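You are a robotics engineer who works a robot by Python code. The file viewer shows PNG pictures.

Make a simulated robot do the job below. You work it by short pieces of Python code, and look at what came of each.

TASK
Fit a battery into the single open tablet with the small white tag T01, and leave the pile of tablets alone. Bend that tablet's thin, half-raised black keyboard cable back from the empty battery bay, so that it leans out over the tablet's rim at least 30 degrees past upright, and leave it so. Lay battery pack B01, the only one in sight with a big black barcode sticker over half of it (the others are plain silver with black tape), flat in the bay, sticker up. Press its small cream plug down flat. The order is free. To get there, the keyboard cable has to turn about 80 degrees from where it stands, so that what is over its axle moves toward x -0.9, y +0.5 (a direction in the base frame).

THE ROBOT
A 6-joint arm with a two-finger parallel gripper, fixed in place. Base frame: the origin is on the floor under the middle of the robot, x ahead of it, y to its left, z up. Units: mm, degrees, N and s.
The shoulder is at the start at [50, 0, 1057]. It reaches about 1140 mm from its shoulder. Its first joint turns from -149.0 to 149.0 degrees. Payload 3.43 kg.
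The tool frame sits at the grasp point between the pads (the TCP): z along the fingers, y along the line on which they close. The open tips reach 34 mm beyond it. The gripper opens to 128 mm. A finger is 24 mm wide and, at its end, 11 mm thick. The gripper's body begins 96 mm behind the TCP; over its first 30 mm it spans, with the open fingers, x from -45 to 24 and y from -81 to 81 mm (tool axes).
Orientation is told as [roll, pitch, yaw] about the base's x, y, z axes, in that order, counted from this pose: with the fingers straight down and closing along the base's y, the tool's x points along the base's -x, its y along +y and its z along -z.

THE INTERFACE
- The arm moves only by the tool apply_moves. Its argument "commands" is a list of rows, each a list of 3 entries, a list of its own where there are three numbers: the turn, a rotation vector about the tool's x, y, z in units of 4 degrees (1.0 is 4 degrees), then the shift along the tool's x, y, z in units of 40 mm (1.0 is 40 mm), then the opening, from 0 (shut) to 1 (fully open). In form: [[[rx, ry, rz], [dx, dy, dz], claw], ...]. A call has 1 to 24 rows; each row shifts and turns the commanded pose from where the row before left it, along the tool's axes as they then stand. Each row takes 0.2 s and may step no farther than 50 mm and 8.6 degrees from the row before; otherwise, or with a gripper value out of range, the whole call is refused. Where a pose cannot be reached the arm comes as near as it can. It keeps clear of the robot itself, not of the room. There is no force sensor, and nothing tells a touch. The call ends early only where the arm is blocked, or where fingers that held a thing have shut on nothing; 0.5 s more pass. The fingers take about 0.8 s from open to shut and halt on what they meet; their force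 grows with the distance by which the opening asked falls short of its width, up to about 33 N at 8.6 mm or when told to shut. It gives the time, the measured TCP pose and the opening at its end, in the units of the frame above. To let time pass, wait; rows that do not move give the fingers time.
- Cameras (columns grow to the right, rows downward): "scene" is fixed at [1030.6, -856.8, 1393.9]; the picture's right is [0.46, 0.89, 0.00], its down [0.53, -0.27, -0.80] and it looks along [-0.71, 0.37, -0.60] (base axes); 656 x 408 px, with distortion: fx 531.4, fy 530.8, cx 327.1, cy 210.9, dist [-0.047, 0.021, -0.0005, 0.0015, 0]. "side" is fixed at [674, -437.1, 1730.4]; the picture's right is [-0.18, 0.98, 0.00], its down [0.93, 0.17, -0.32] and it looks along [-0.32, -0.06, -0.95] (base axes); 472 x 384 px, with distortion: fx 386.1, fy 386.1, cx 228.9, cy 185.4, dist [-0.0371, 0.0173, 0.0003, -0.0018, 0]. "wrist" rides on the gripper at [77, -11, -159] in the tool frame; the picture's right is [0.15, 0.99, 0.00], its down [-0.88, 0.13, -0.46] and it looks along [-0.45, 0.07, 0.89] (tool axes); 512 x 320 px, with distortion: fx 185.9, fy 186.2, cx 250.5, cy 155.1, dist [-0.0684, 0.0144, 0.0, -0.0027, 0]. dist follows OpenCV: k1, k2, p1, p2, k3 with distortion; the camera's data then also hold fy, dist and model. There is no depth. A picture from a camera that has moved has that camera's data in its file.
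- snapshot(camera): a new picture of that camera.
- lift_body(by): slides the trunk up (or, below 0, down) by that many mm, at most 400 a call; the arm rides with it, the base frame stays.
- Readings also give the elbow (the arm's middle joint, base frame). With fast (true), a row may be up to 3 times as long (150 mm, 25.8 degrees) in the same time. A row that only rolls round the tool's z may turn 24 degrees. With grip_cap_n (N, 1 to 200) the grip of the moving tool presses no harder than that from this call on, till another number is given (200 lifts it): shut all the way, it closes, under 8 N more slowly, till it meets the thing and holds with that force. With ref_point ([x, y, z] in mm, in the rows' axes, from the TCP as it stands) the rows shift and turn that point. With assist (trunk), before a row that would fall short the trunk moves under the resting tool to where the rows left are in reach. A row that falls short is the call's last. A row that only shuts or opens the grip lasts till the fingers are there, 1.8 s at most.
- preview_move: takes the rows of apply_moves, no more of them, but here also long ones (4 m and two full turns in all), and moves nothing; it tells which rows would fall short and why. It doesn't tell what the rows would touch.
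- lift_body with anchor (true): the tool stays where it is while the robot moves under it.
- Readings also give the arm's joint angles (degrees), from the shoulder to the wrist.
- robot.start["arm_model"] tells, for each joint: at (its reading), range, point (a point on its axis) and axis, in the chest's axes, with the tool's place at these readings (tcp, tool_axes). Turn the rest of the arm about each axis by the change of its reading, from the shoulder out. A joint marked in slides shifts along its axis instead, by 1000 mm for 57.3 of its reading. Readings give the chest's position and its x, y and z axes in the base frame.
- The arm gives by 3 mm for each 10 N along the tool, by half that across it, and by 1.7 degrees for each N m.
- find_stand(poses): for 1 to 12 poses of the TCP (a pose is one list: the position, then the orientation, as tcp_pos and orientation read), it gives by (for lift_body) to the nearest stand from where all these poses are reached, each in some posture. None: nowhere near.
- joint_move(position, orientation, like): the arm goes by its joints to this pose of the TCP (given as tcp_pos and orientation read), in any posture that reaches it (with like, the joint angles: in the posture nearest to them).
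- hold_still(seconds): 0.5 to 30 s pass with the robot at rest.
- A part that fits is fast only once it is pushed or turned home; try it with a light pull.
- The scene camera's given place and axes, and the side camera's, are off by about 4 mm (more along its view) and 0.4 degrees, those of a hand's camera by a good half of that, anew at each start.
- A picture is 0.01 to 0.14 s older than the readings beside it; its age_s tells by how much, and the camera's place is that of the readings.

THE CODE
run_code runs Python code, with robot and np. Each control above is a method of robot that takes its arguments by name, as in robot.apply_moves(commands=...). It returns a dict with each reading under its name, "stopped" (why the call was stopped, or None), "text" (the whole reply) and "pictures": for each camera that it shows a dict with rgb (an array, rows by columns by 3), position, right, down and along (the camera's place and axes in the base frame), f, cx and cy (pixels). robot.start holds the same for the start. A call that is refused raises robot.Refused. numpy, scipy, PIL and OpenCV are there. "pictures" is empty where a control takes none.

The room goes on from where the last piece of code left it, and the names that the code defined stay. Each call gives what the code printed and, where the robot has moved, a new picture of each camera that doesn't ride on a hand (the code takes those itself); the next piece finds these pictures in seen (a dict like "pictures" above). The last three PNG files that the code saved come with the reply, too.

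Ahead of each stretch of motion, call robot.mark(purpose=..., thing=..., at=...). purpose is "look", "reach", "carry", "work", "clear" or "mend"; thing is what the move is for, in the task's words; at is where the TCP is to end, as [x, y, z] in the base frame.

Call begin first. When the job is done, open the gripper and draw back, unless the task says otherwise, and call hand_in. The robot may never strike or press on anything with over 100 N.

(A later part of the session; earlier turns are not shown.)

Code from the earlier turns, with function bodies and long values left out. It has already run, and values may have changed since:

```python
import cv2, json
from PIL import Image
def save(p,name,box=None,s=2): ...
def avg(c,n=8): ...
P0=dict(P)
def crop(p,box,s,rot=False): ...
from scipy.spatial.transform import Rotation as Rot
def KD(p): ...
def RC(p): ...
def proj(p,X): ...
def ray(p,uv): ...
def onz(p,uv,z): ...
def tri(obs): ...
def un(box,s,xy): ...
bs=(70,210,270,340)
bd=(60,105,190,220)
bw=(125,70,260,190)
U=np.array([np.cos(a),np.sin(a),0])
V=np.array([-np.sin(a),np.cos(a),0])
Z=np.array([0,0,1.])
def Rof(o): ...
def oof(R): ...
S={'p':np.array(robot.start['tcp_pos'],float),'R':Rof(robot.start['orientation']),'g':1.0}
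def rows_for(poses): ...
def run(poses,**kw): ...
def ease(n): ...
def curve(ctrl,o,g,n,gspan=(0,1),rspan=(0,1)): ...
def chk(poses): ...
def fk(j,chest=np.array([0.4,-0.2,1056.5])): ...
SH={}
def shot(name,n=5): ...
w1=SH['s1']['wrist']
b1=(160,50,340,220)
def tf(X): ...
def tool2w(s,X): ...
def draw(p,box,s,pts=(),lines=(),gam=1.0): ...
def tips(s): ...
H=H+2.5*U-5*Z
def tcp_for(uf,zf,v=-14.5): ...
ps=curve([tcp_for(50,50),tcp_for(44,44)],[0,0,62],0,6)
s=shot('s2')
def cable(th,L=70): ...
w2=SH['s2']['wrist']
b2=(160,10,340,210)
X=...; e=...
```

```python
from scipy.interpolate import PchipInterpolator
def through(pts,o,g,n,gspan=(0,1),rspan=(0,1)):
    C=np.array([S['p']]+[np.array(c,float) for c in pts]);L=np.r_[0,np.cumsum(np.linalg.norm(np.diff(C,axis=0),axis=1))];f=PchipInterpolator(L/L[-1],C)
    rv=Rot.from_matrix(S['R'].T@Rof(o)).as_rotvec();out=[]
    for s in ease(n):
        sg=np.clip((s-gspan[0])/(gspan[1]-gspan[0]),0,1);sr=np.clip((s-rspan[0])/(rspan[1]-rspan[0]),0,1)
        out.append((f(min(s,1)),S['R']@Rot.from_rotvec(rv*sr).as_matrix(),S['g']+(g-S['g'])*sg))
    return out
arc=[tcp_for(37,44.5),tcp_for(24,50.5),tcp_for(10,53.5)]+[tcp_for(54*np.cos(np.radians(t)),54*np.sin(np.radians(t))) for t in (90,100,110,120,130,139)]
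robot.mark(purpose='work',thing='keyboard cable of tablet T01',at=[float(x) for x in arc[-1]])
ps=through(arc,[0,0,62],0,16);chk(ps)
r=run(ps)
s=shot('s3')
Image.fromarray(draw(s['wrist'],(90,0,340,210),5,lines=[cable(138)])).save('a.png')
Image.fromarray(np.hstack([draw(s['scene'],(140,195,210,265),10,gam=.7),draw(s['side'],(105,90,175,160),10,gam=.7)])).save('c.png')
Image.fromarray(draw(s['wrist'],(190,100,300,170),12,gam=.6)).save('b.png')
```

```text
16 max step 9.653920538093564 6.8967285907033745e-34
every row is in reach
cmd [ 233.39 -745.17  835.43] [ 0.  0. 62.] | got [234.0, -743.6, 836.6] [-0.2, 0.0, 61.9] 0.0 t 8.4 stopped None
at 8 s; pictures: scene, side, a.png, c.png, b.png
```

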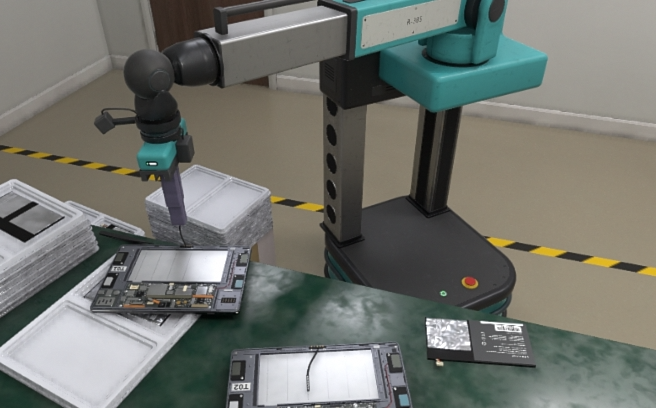

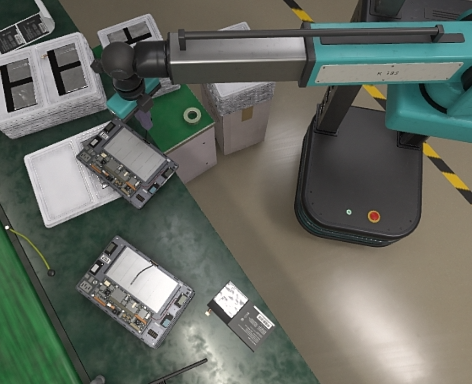

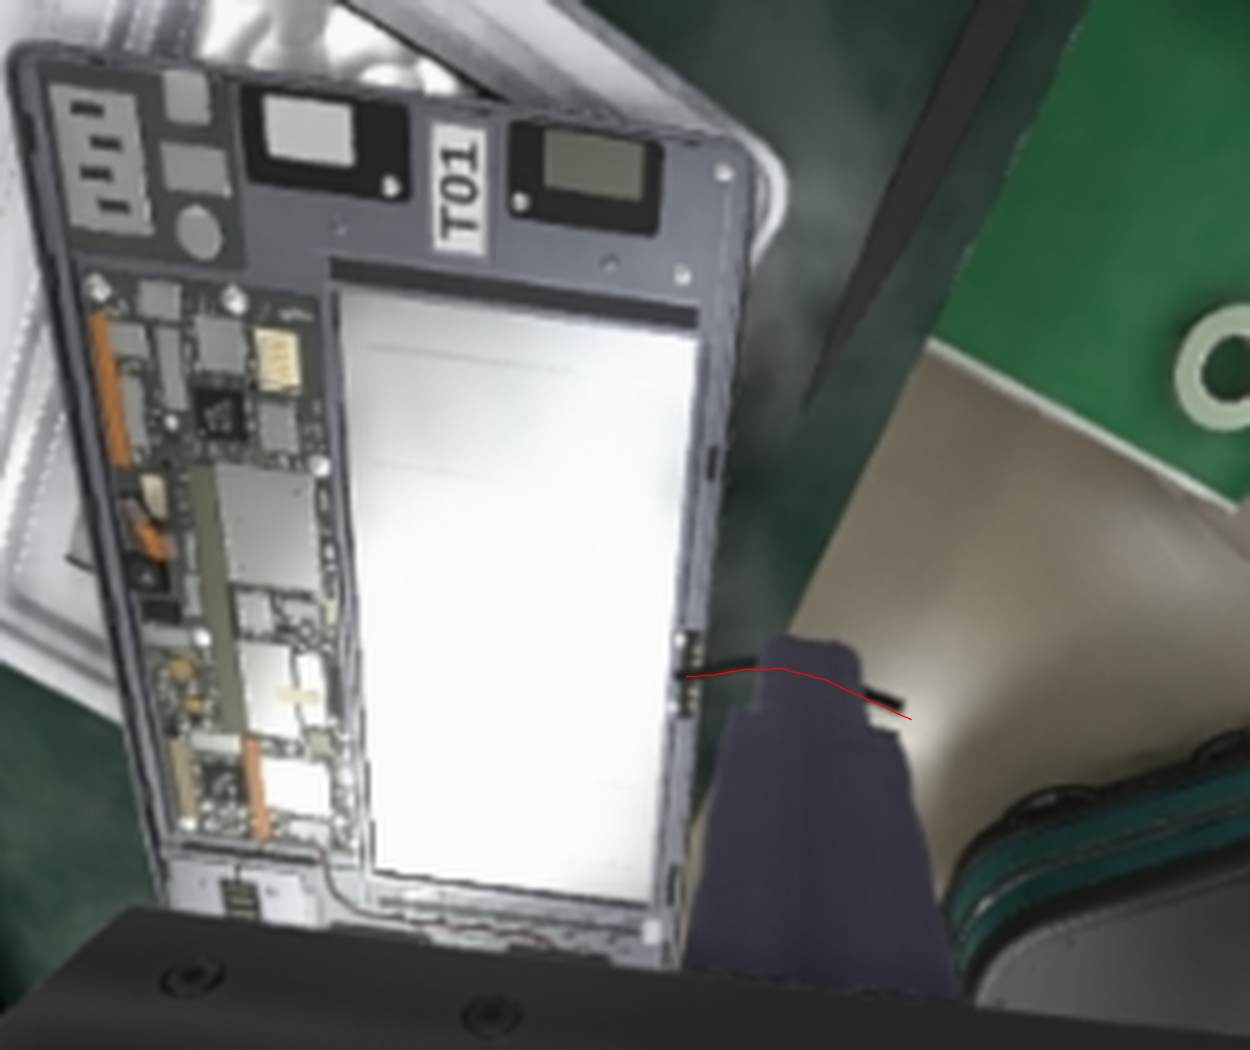

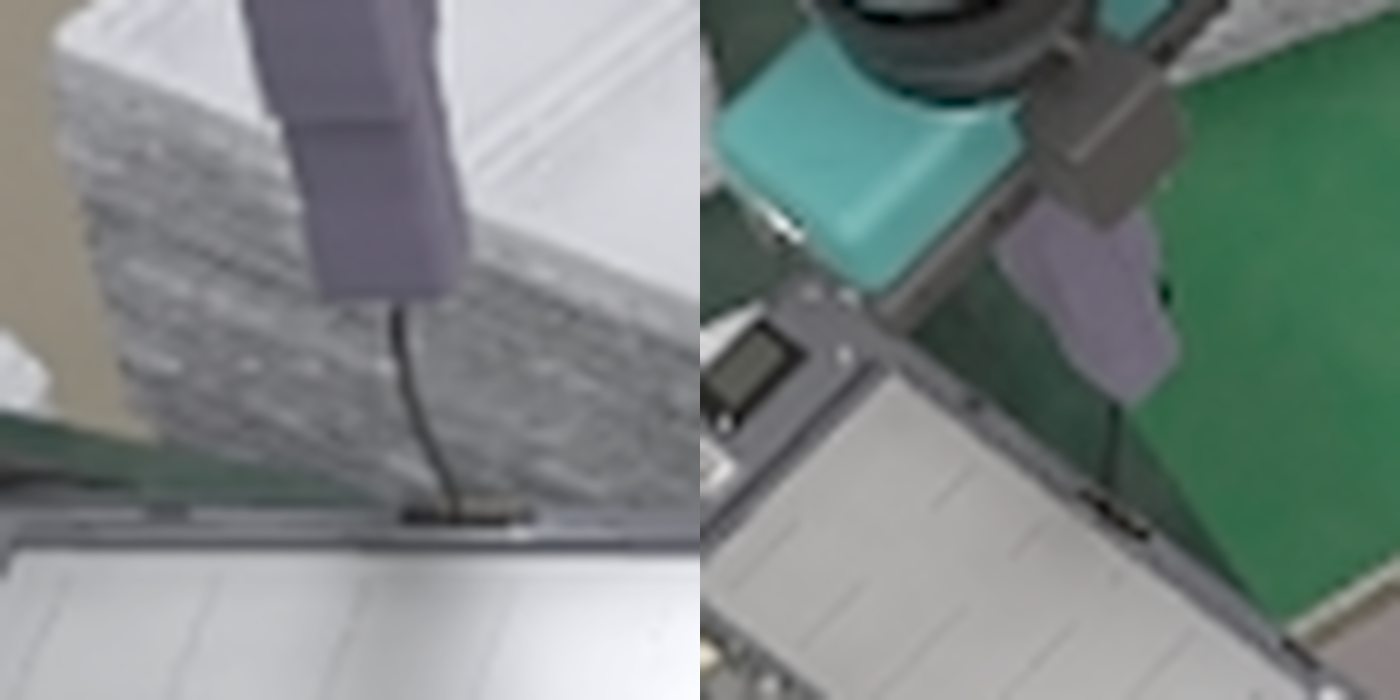

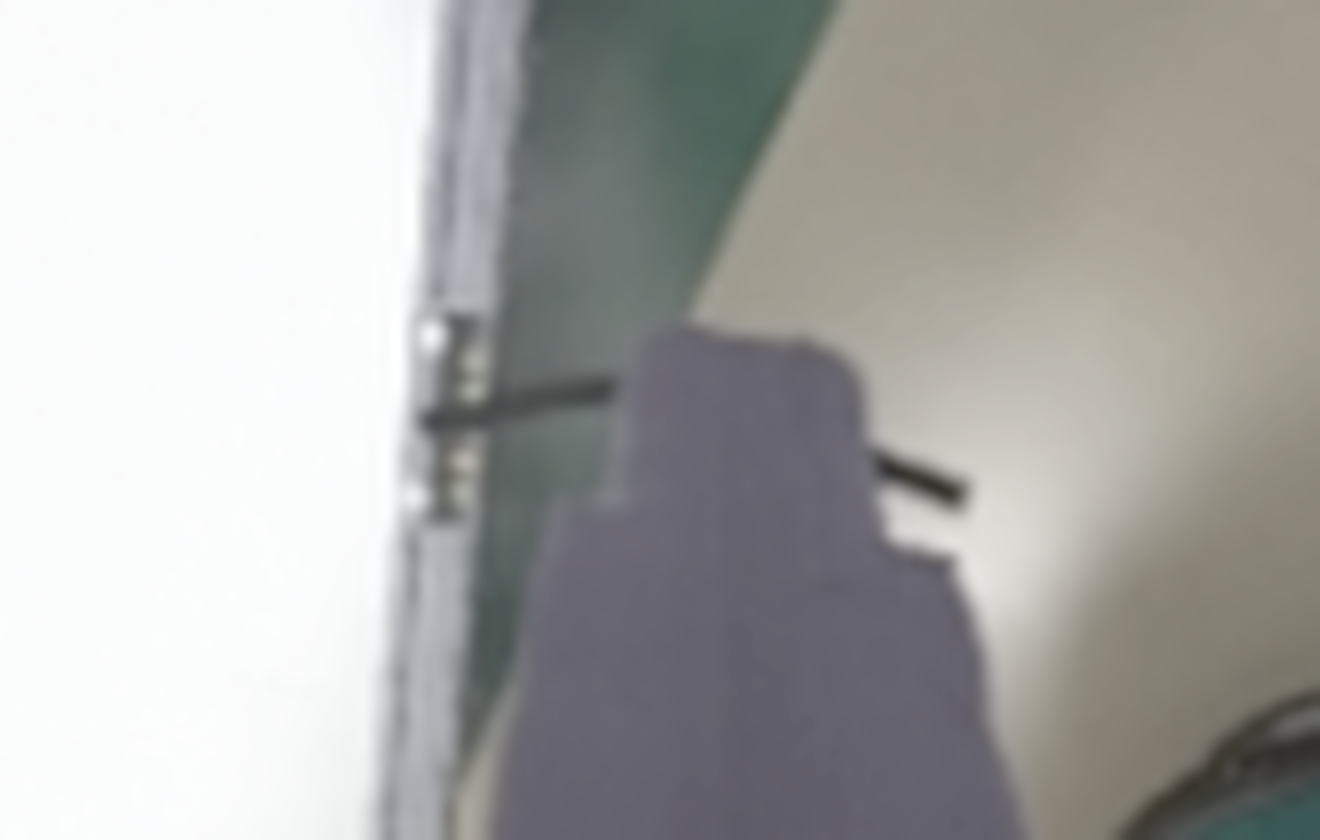

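```python
q=S['p']+50*U+15*V+45*Z
robot.mark(purpose='clear',thing='keyboard cable of tablet T01',at=[float(x) for x in q])
ps=curve([S['p']+20*U+25*Z,q],[0,0,62],0,5)
r=run(ps)
s=shot('s4')
Image.fromarray(draw(s['wrist'],(140,0,340,200),6,lines=[cable(138),cable(120)])).save('a.png')
Image.fromarray(np.hstack([draw(s['scene'],(140,195,210,265),10,gam=.7),draw(s['side'],(105,90,175,160),10,gam=.7)])).save('c.png')
```

```text
cmd [ 284.58 -755.4   880.43] [ 0.  0. 62.] | got [284.5, -755.2, 880.6] [0.0, 0.1, 61.8] 0.0 t 9.7 stopped None
at 10 s; pictures: scene, side, a.png, c.png
```

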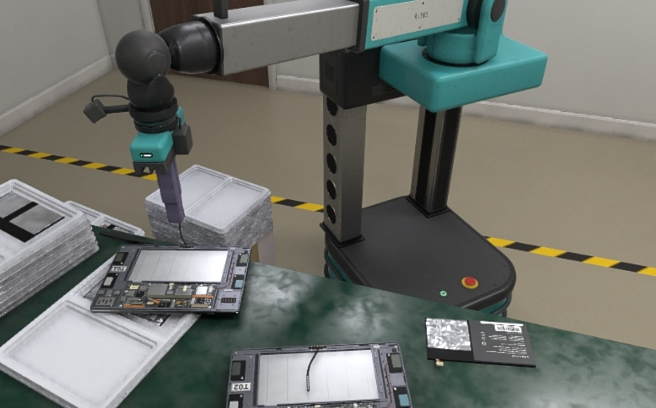

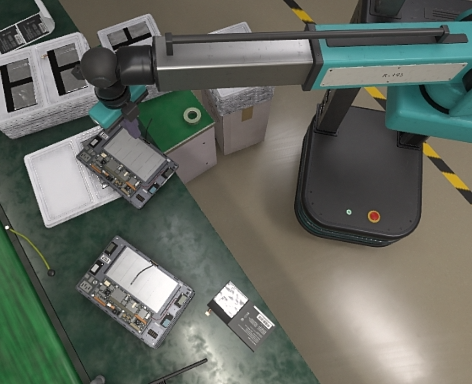

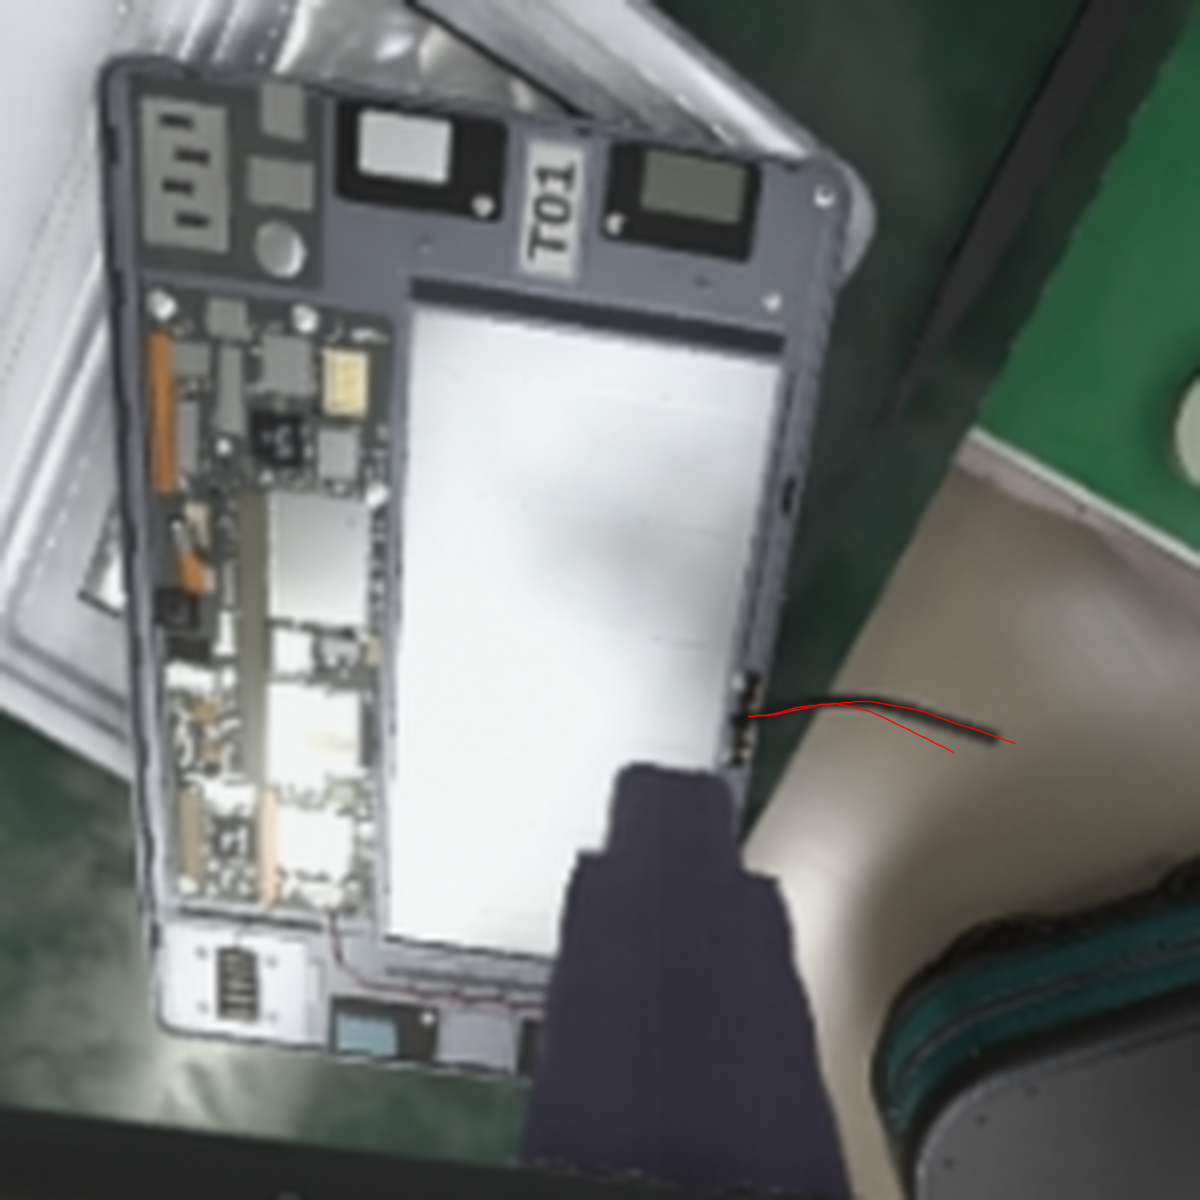

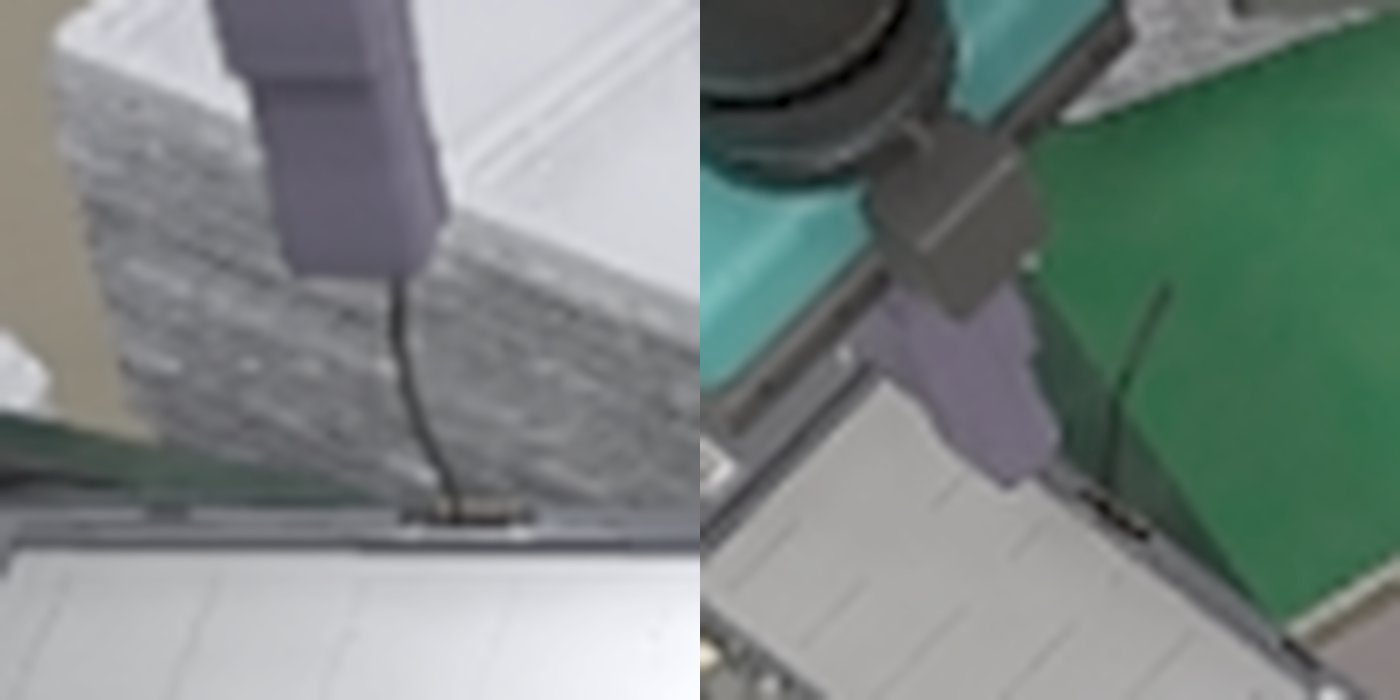

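```python
def rect(p,O,A,B,ar,br,res):
    a=np.arange(ar[0],ar[1],1/res);b=np.arange(br[0],br[1],1/res);aa,bb=np.meshgrid(a,b)
    X=O+aa[...,None]*A+bb[...,None]*B;uv=fproj(p,X.reshape(-1,3)).reshape(len(b),len(a),2).astype(np.float32)
    return cv2.remap(p['rgb'].astype(np.float32),uv[...,0],uv[...,1],cv2.INTER_CUBIC)
def fproj(p,X):
    Y=(np.atleast_2d(X)-p['position'])@RC(p).T;x=Y[:,0]/Y[:,2];y=Y[:,1]/Y[:,2];k1,k2,p1,p2,k3=p['dist'];r2=x*x+y*y;k=1+k1*r2+k2*r2*r2
    return np.c_[p['f']*(x*k+2*p1*x*y+p2*(r2+2*x*x))+p['cx'],p['fy']*(y*k+p1*(r2+2*y*y)+2*p2*x*y)+p['cy']]
def grid(im,ar,br,res,st=10):
    im=np.ascontiguousarray(np.clip(im,0,255).astype(np.uint8))
    for a in range(int(np.ceil(ar[0]/st))*st,int(ar[1]),st):
        x=int(round((a-ar[0])*res));cv2.putText(im,str(a),(x-8,12),0,.38,(255,255,0),1)
        for b in range(int(np.ceil(br[0]/st))*st,int(br[1]),st):
            y=int(round((b-br[0])*res));cv2.circle(im,(x,y),1,(255,0,0),-1)
    for b in range(int(np.ceil(br[0]/st))*st,int(br[1]),st): cv2.putText(im,str(b),(2,int((b-br[0])*res)+4),0,.38,(255,255,0),1)
    return im
for n,f in [('s2','a.png'),('s3','b.png'),('s4','c.png')]:
    Image.fromarray(grid(rect(SH[n]['wrist'],H-1*Z,V,U,(-130,130),(-15,165),5.5),(-130,130),(-15,165),5.5)).save(f)
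for n in ['s0','s1','s2','s3','s4']:
    s=SH[n];R=Rof(s['o']);print(n,R.T@(s['wrist']['position']-s['p']),Rot.from_matrix(RC(s['wrist'])@R).as_rotvec(degrees=True))
```

```text
s0 [  76.28  -12.   -159.47] [ 22.49  19.38 -79.97]
s1 [  77.17  -12.29 -159.76] [ 22.41  19.2  -80.03]
s2 [  75.95  -10.9  -160.38] [ 22.38  19.24 -80.01]
s3 [  77.24  -13.   -157.86] [ 22.41  19.06 -80.09]
s4 [  75.93  -12.76 -159.57] [ 22.41  19.28 -79.94]
at 10 s; pictures: a.png, b.png, c.png
```

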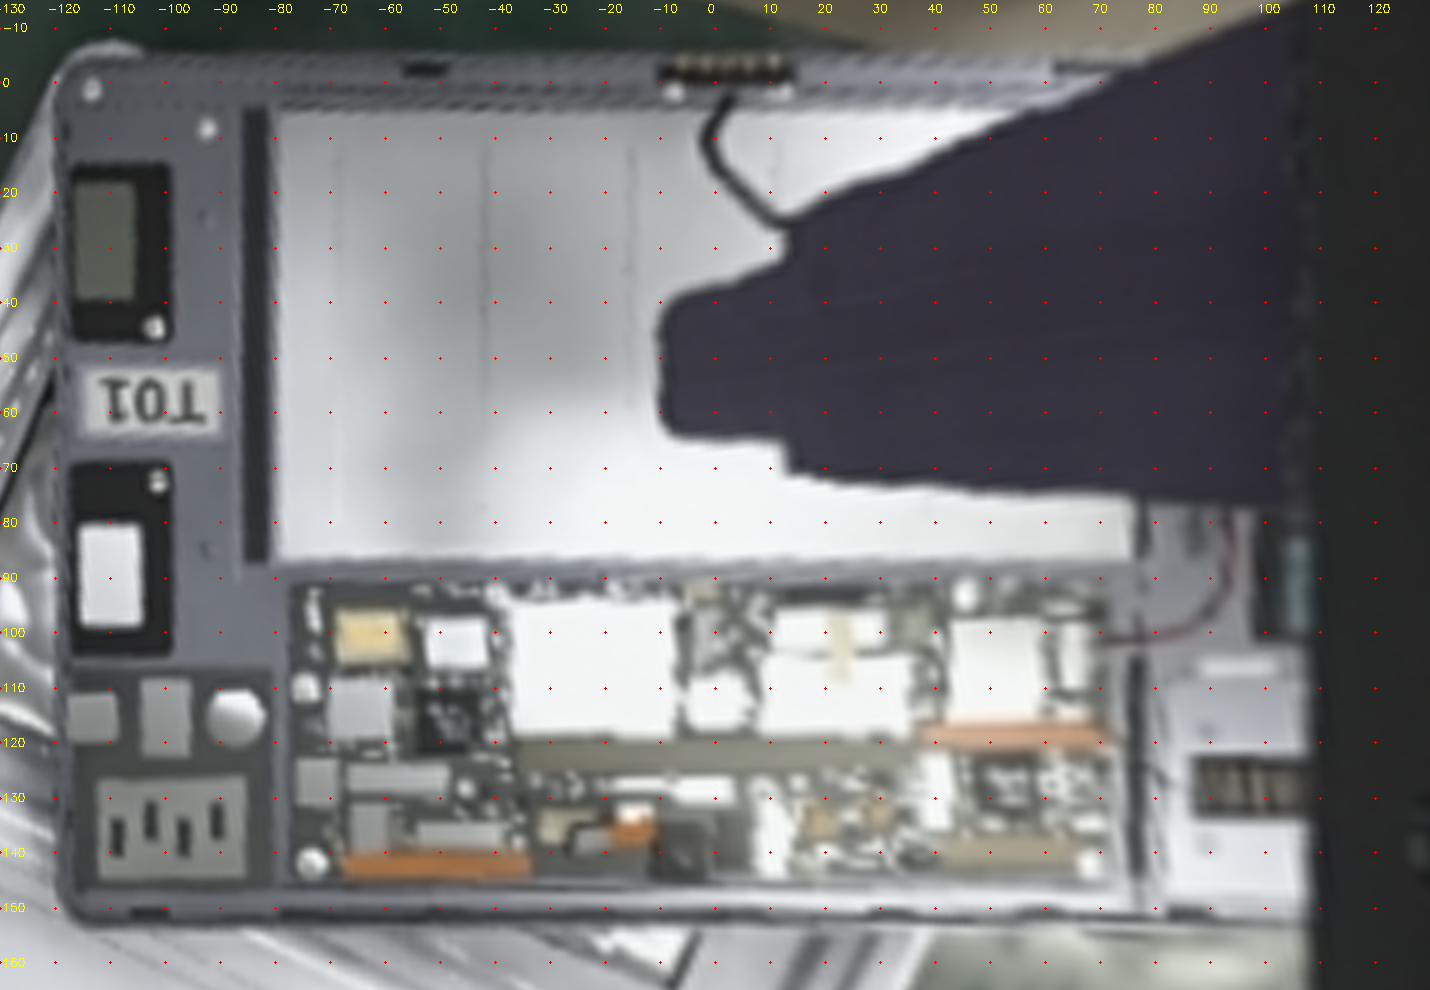

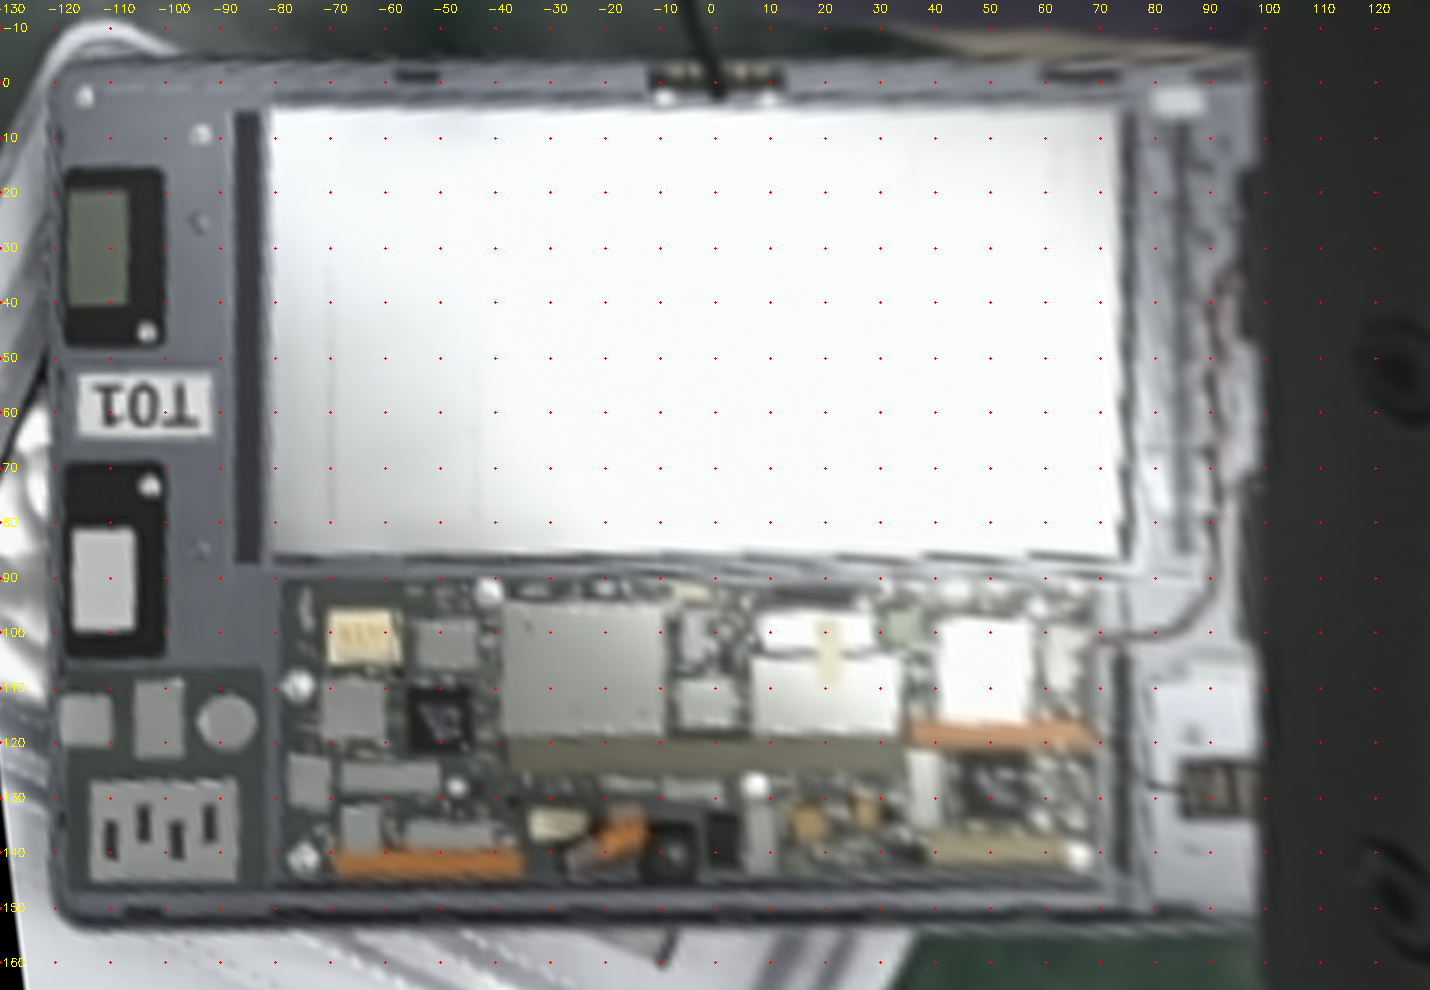

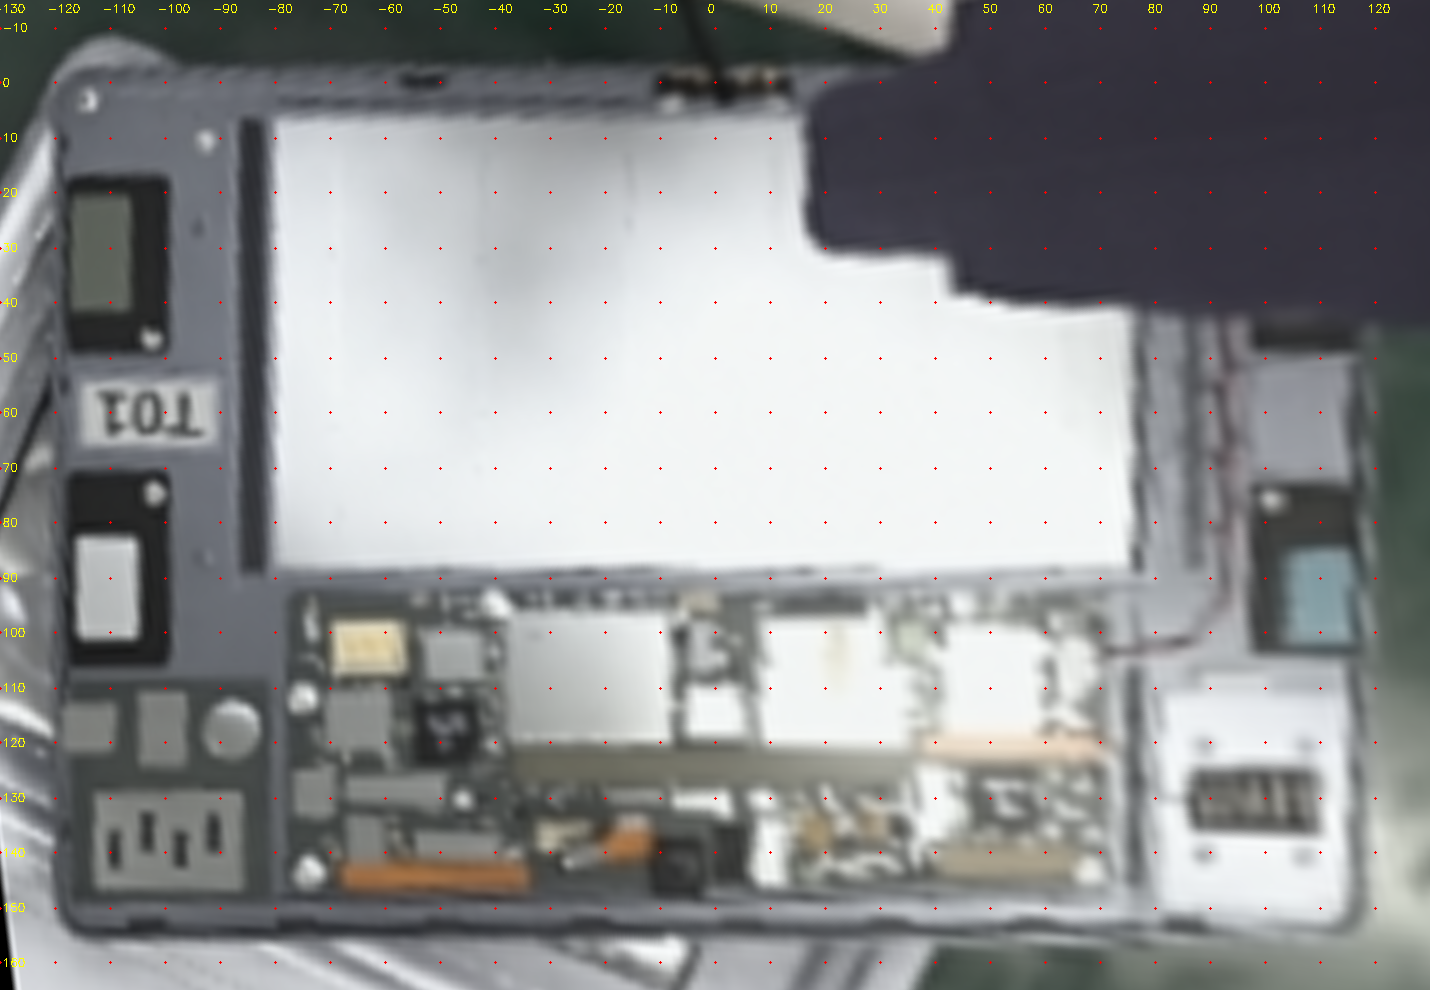

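```python
ab=np.radians(-33.8);UB=np.array([np.cos(ab),np.sin(ab),0]);VB=np.array([-np.sin(ab),np.cos(ab),0]);CB=np.array([665,-409,750.])
G=CB+29.5*VB+Z*31
robot.mark(purpose='reach',thing='battery pack B01',at=[float(x) for x in G])
d=G-S['p'];d[2]=0;d/=np.linalg.norm(d)
q=G-85*d+Z*60
ps=curve([S['p']+150*d+Z*15,q-120*d+Z*40,q],[0,0,56.2],100/128,18);chk(ps)
r=run(ps)
s=shot('s5')
print([robot.snapshot(camera='wrist')['pictures']['wrist']['position'] for i in range(3)])
Image.fromarray(crop(s['wrist'],(100,0,400,220),5)).save('a.png')
Image.fromarray(grid(rect(s['wrist'],CB,VB,UB,(-100,100),(-60,75),7),(-100,100),(-60,75),7)).save('b.png')
```

```text
18 max step 43.33528178324595 0.5432250597981743
every row is in reach
cmd [ 619.31 -442.53  841.  ] [ 0.   0.  56.2] | got [619.2, -443.5, 841.6] [0.1, 0.0, 56.5] 99.9 t 13.8 stopped None
[array([ 586.9, -514.4,  999.8]), array([ 586.9, -514.4,  999.8]), array([ 586.9, -514.4,  999.8])]
at 14 s; pictures: scene, side, a.png, b.png
```

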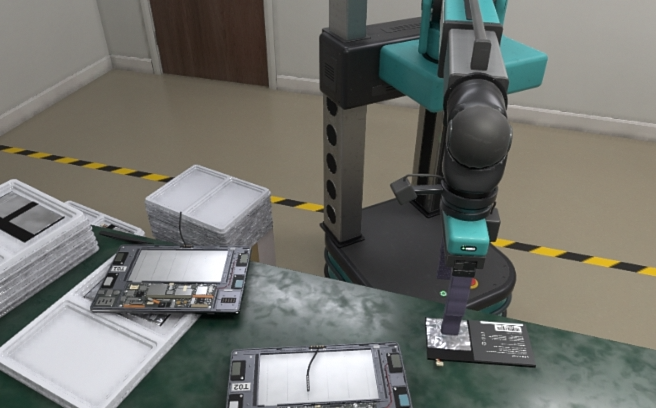

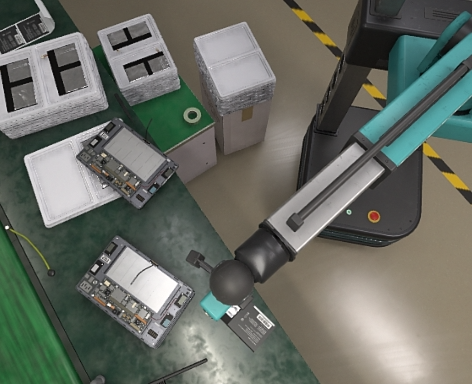

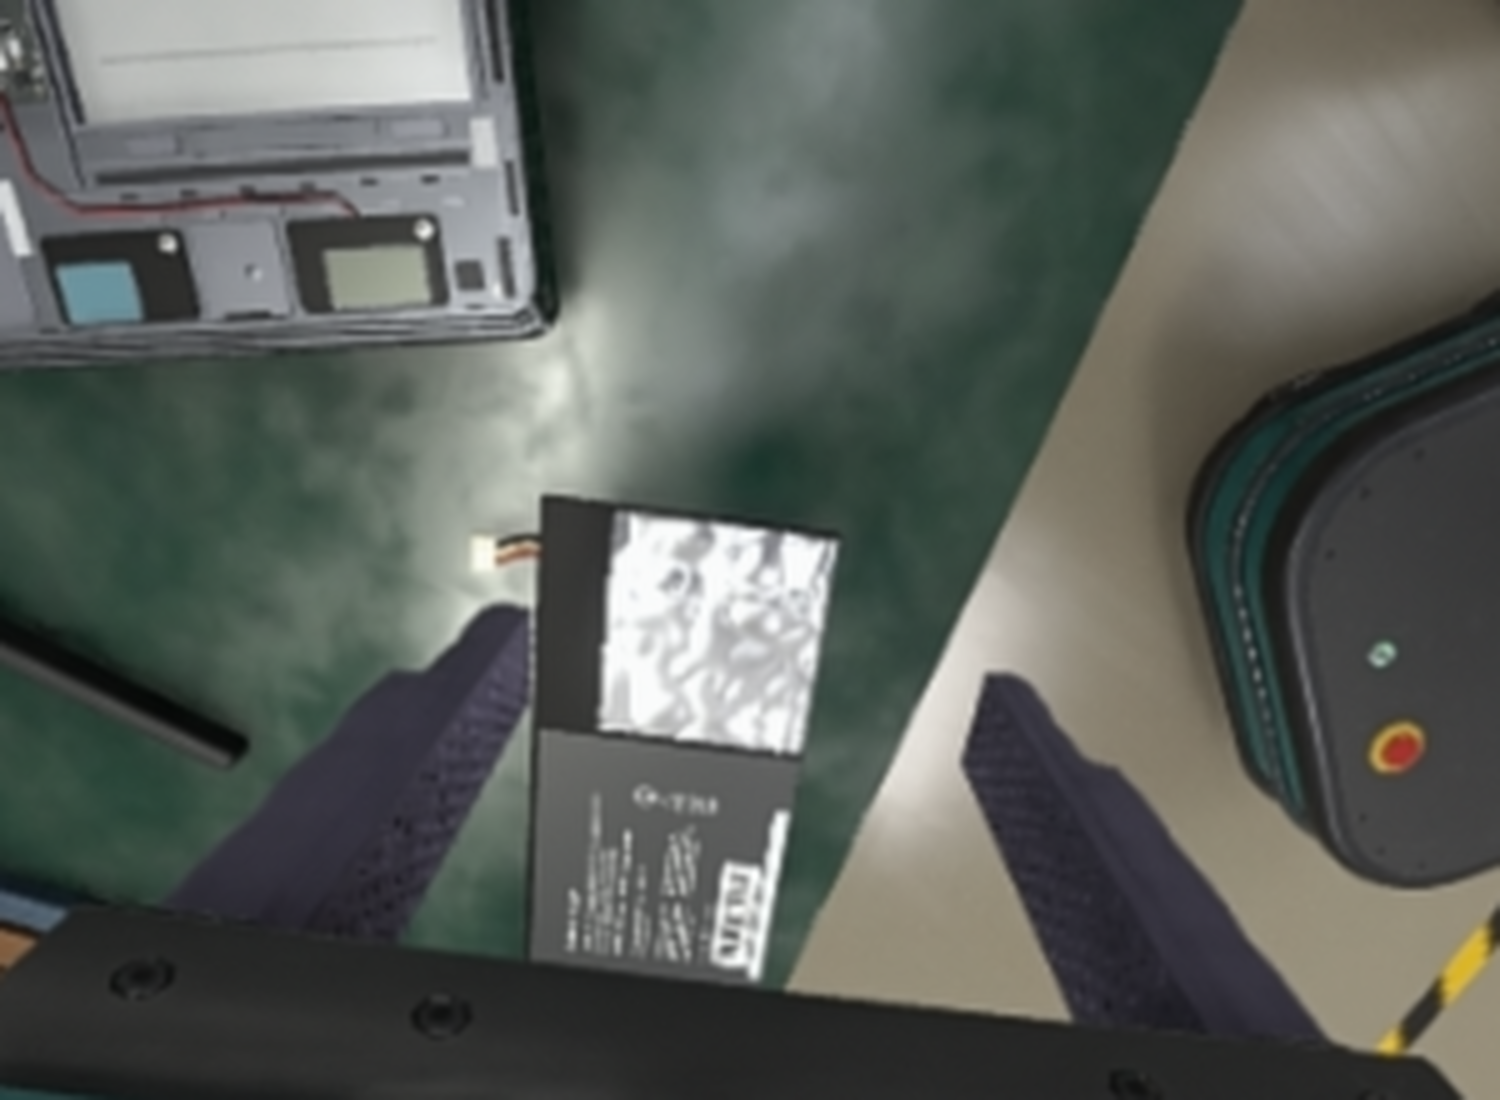

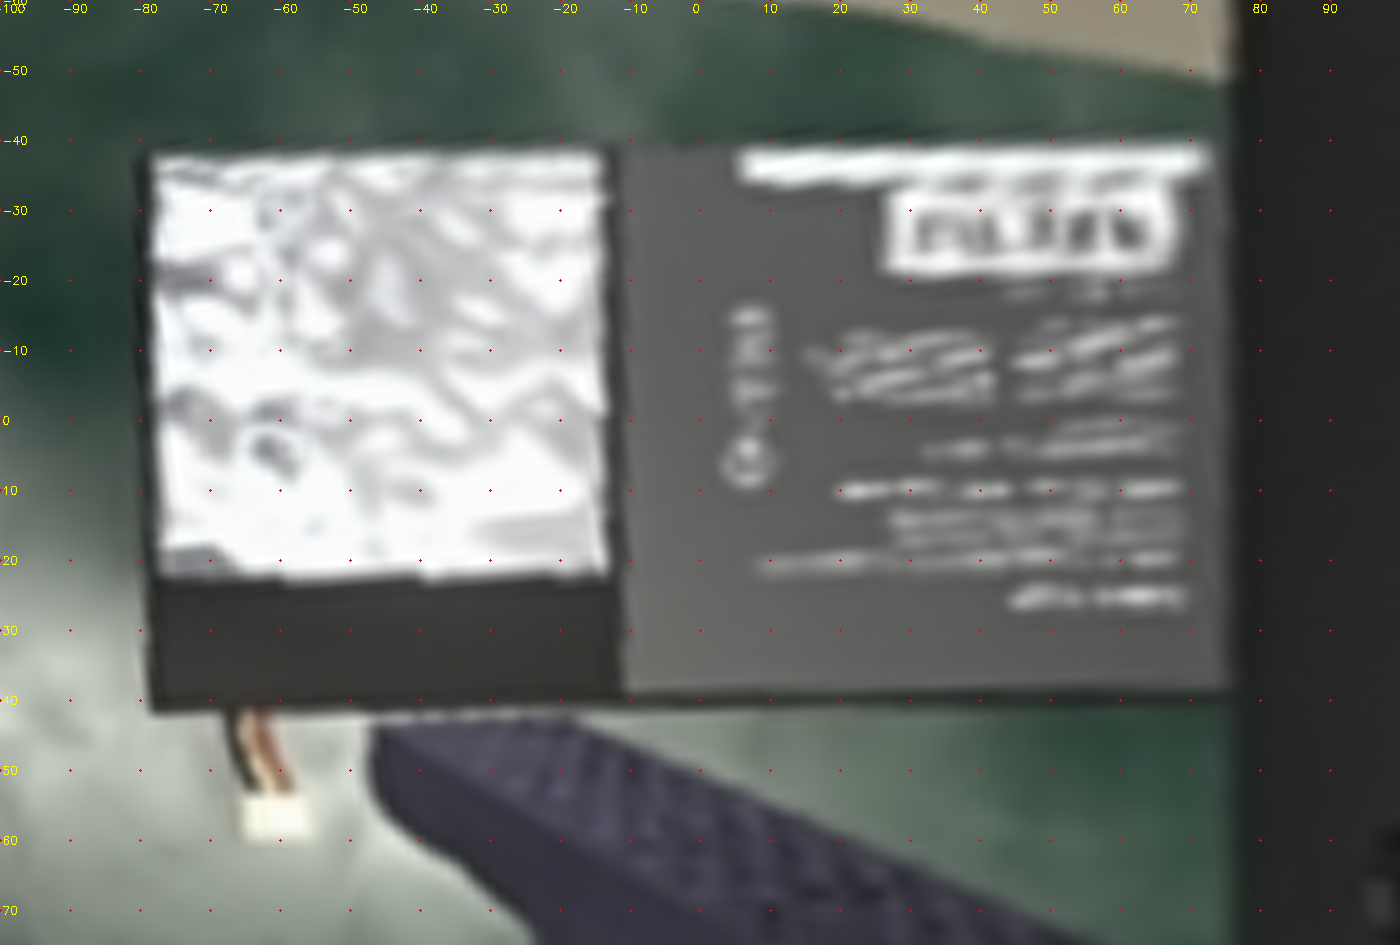

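```python
CB=CB+1.2*UB-2*VB
ab=np.radians(-33.4);UB=np.array([np.cos(ab),np.sin(ab),0]);VB=np.array([-np.sin(ab),np.cos(ab),0])
q=CB+29.5*VB+Z*50
ps=curve([q+Z*25-10*d,q],[0,0,56.5],100/128,7)
r=run(ps)
s=shot('s6')
Image.fromarray(crop(s['wrist'],(100,0,400,220),5)).save('a.png')
Image.fromarray(grid(rect(s['wrist'],CB,VB,UB,(-100,100),(-60,75),7),(-100,100),(-60,75),7)).save('b.png')
Image.fromarray(grid(rect(SH['s5']['wrist'],CB,VB,UB,(-100,100),(-60,75),7),(-100,100),(-60,75),7)).save('c.png')
```

```text
cmd [ 681.12 -386.7   800.  ] [ 0.   0.  56.5] | got [681.9, -386.2, 800.2] [0.2, 0.0, 56.4] 99.9 t 15.6 stopped None
at 16 s; pictures: scene, side, a.png, b.png, c.png
```

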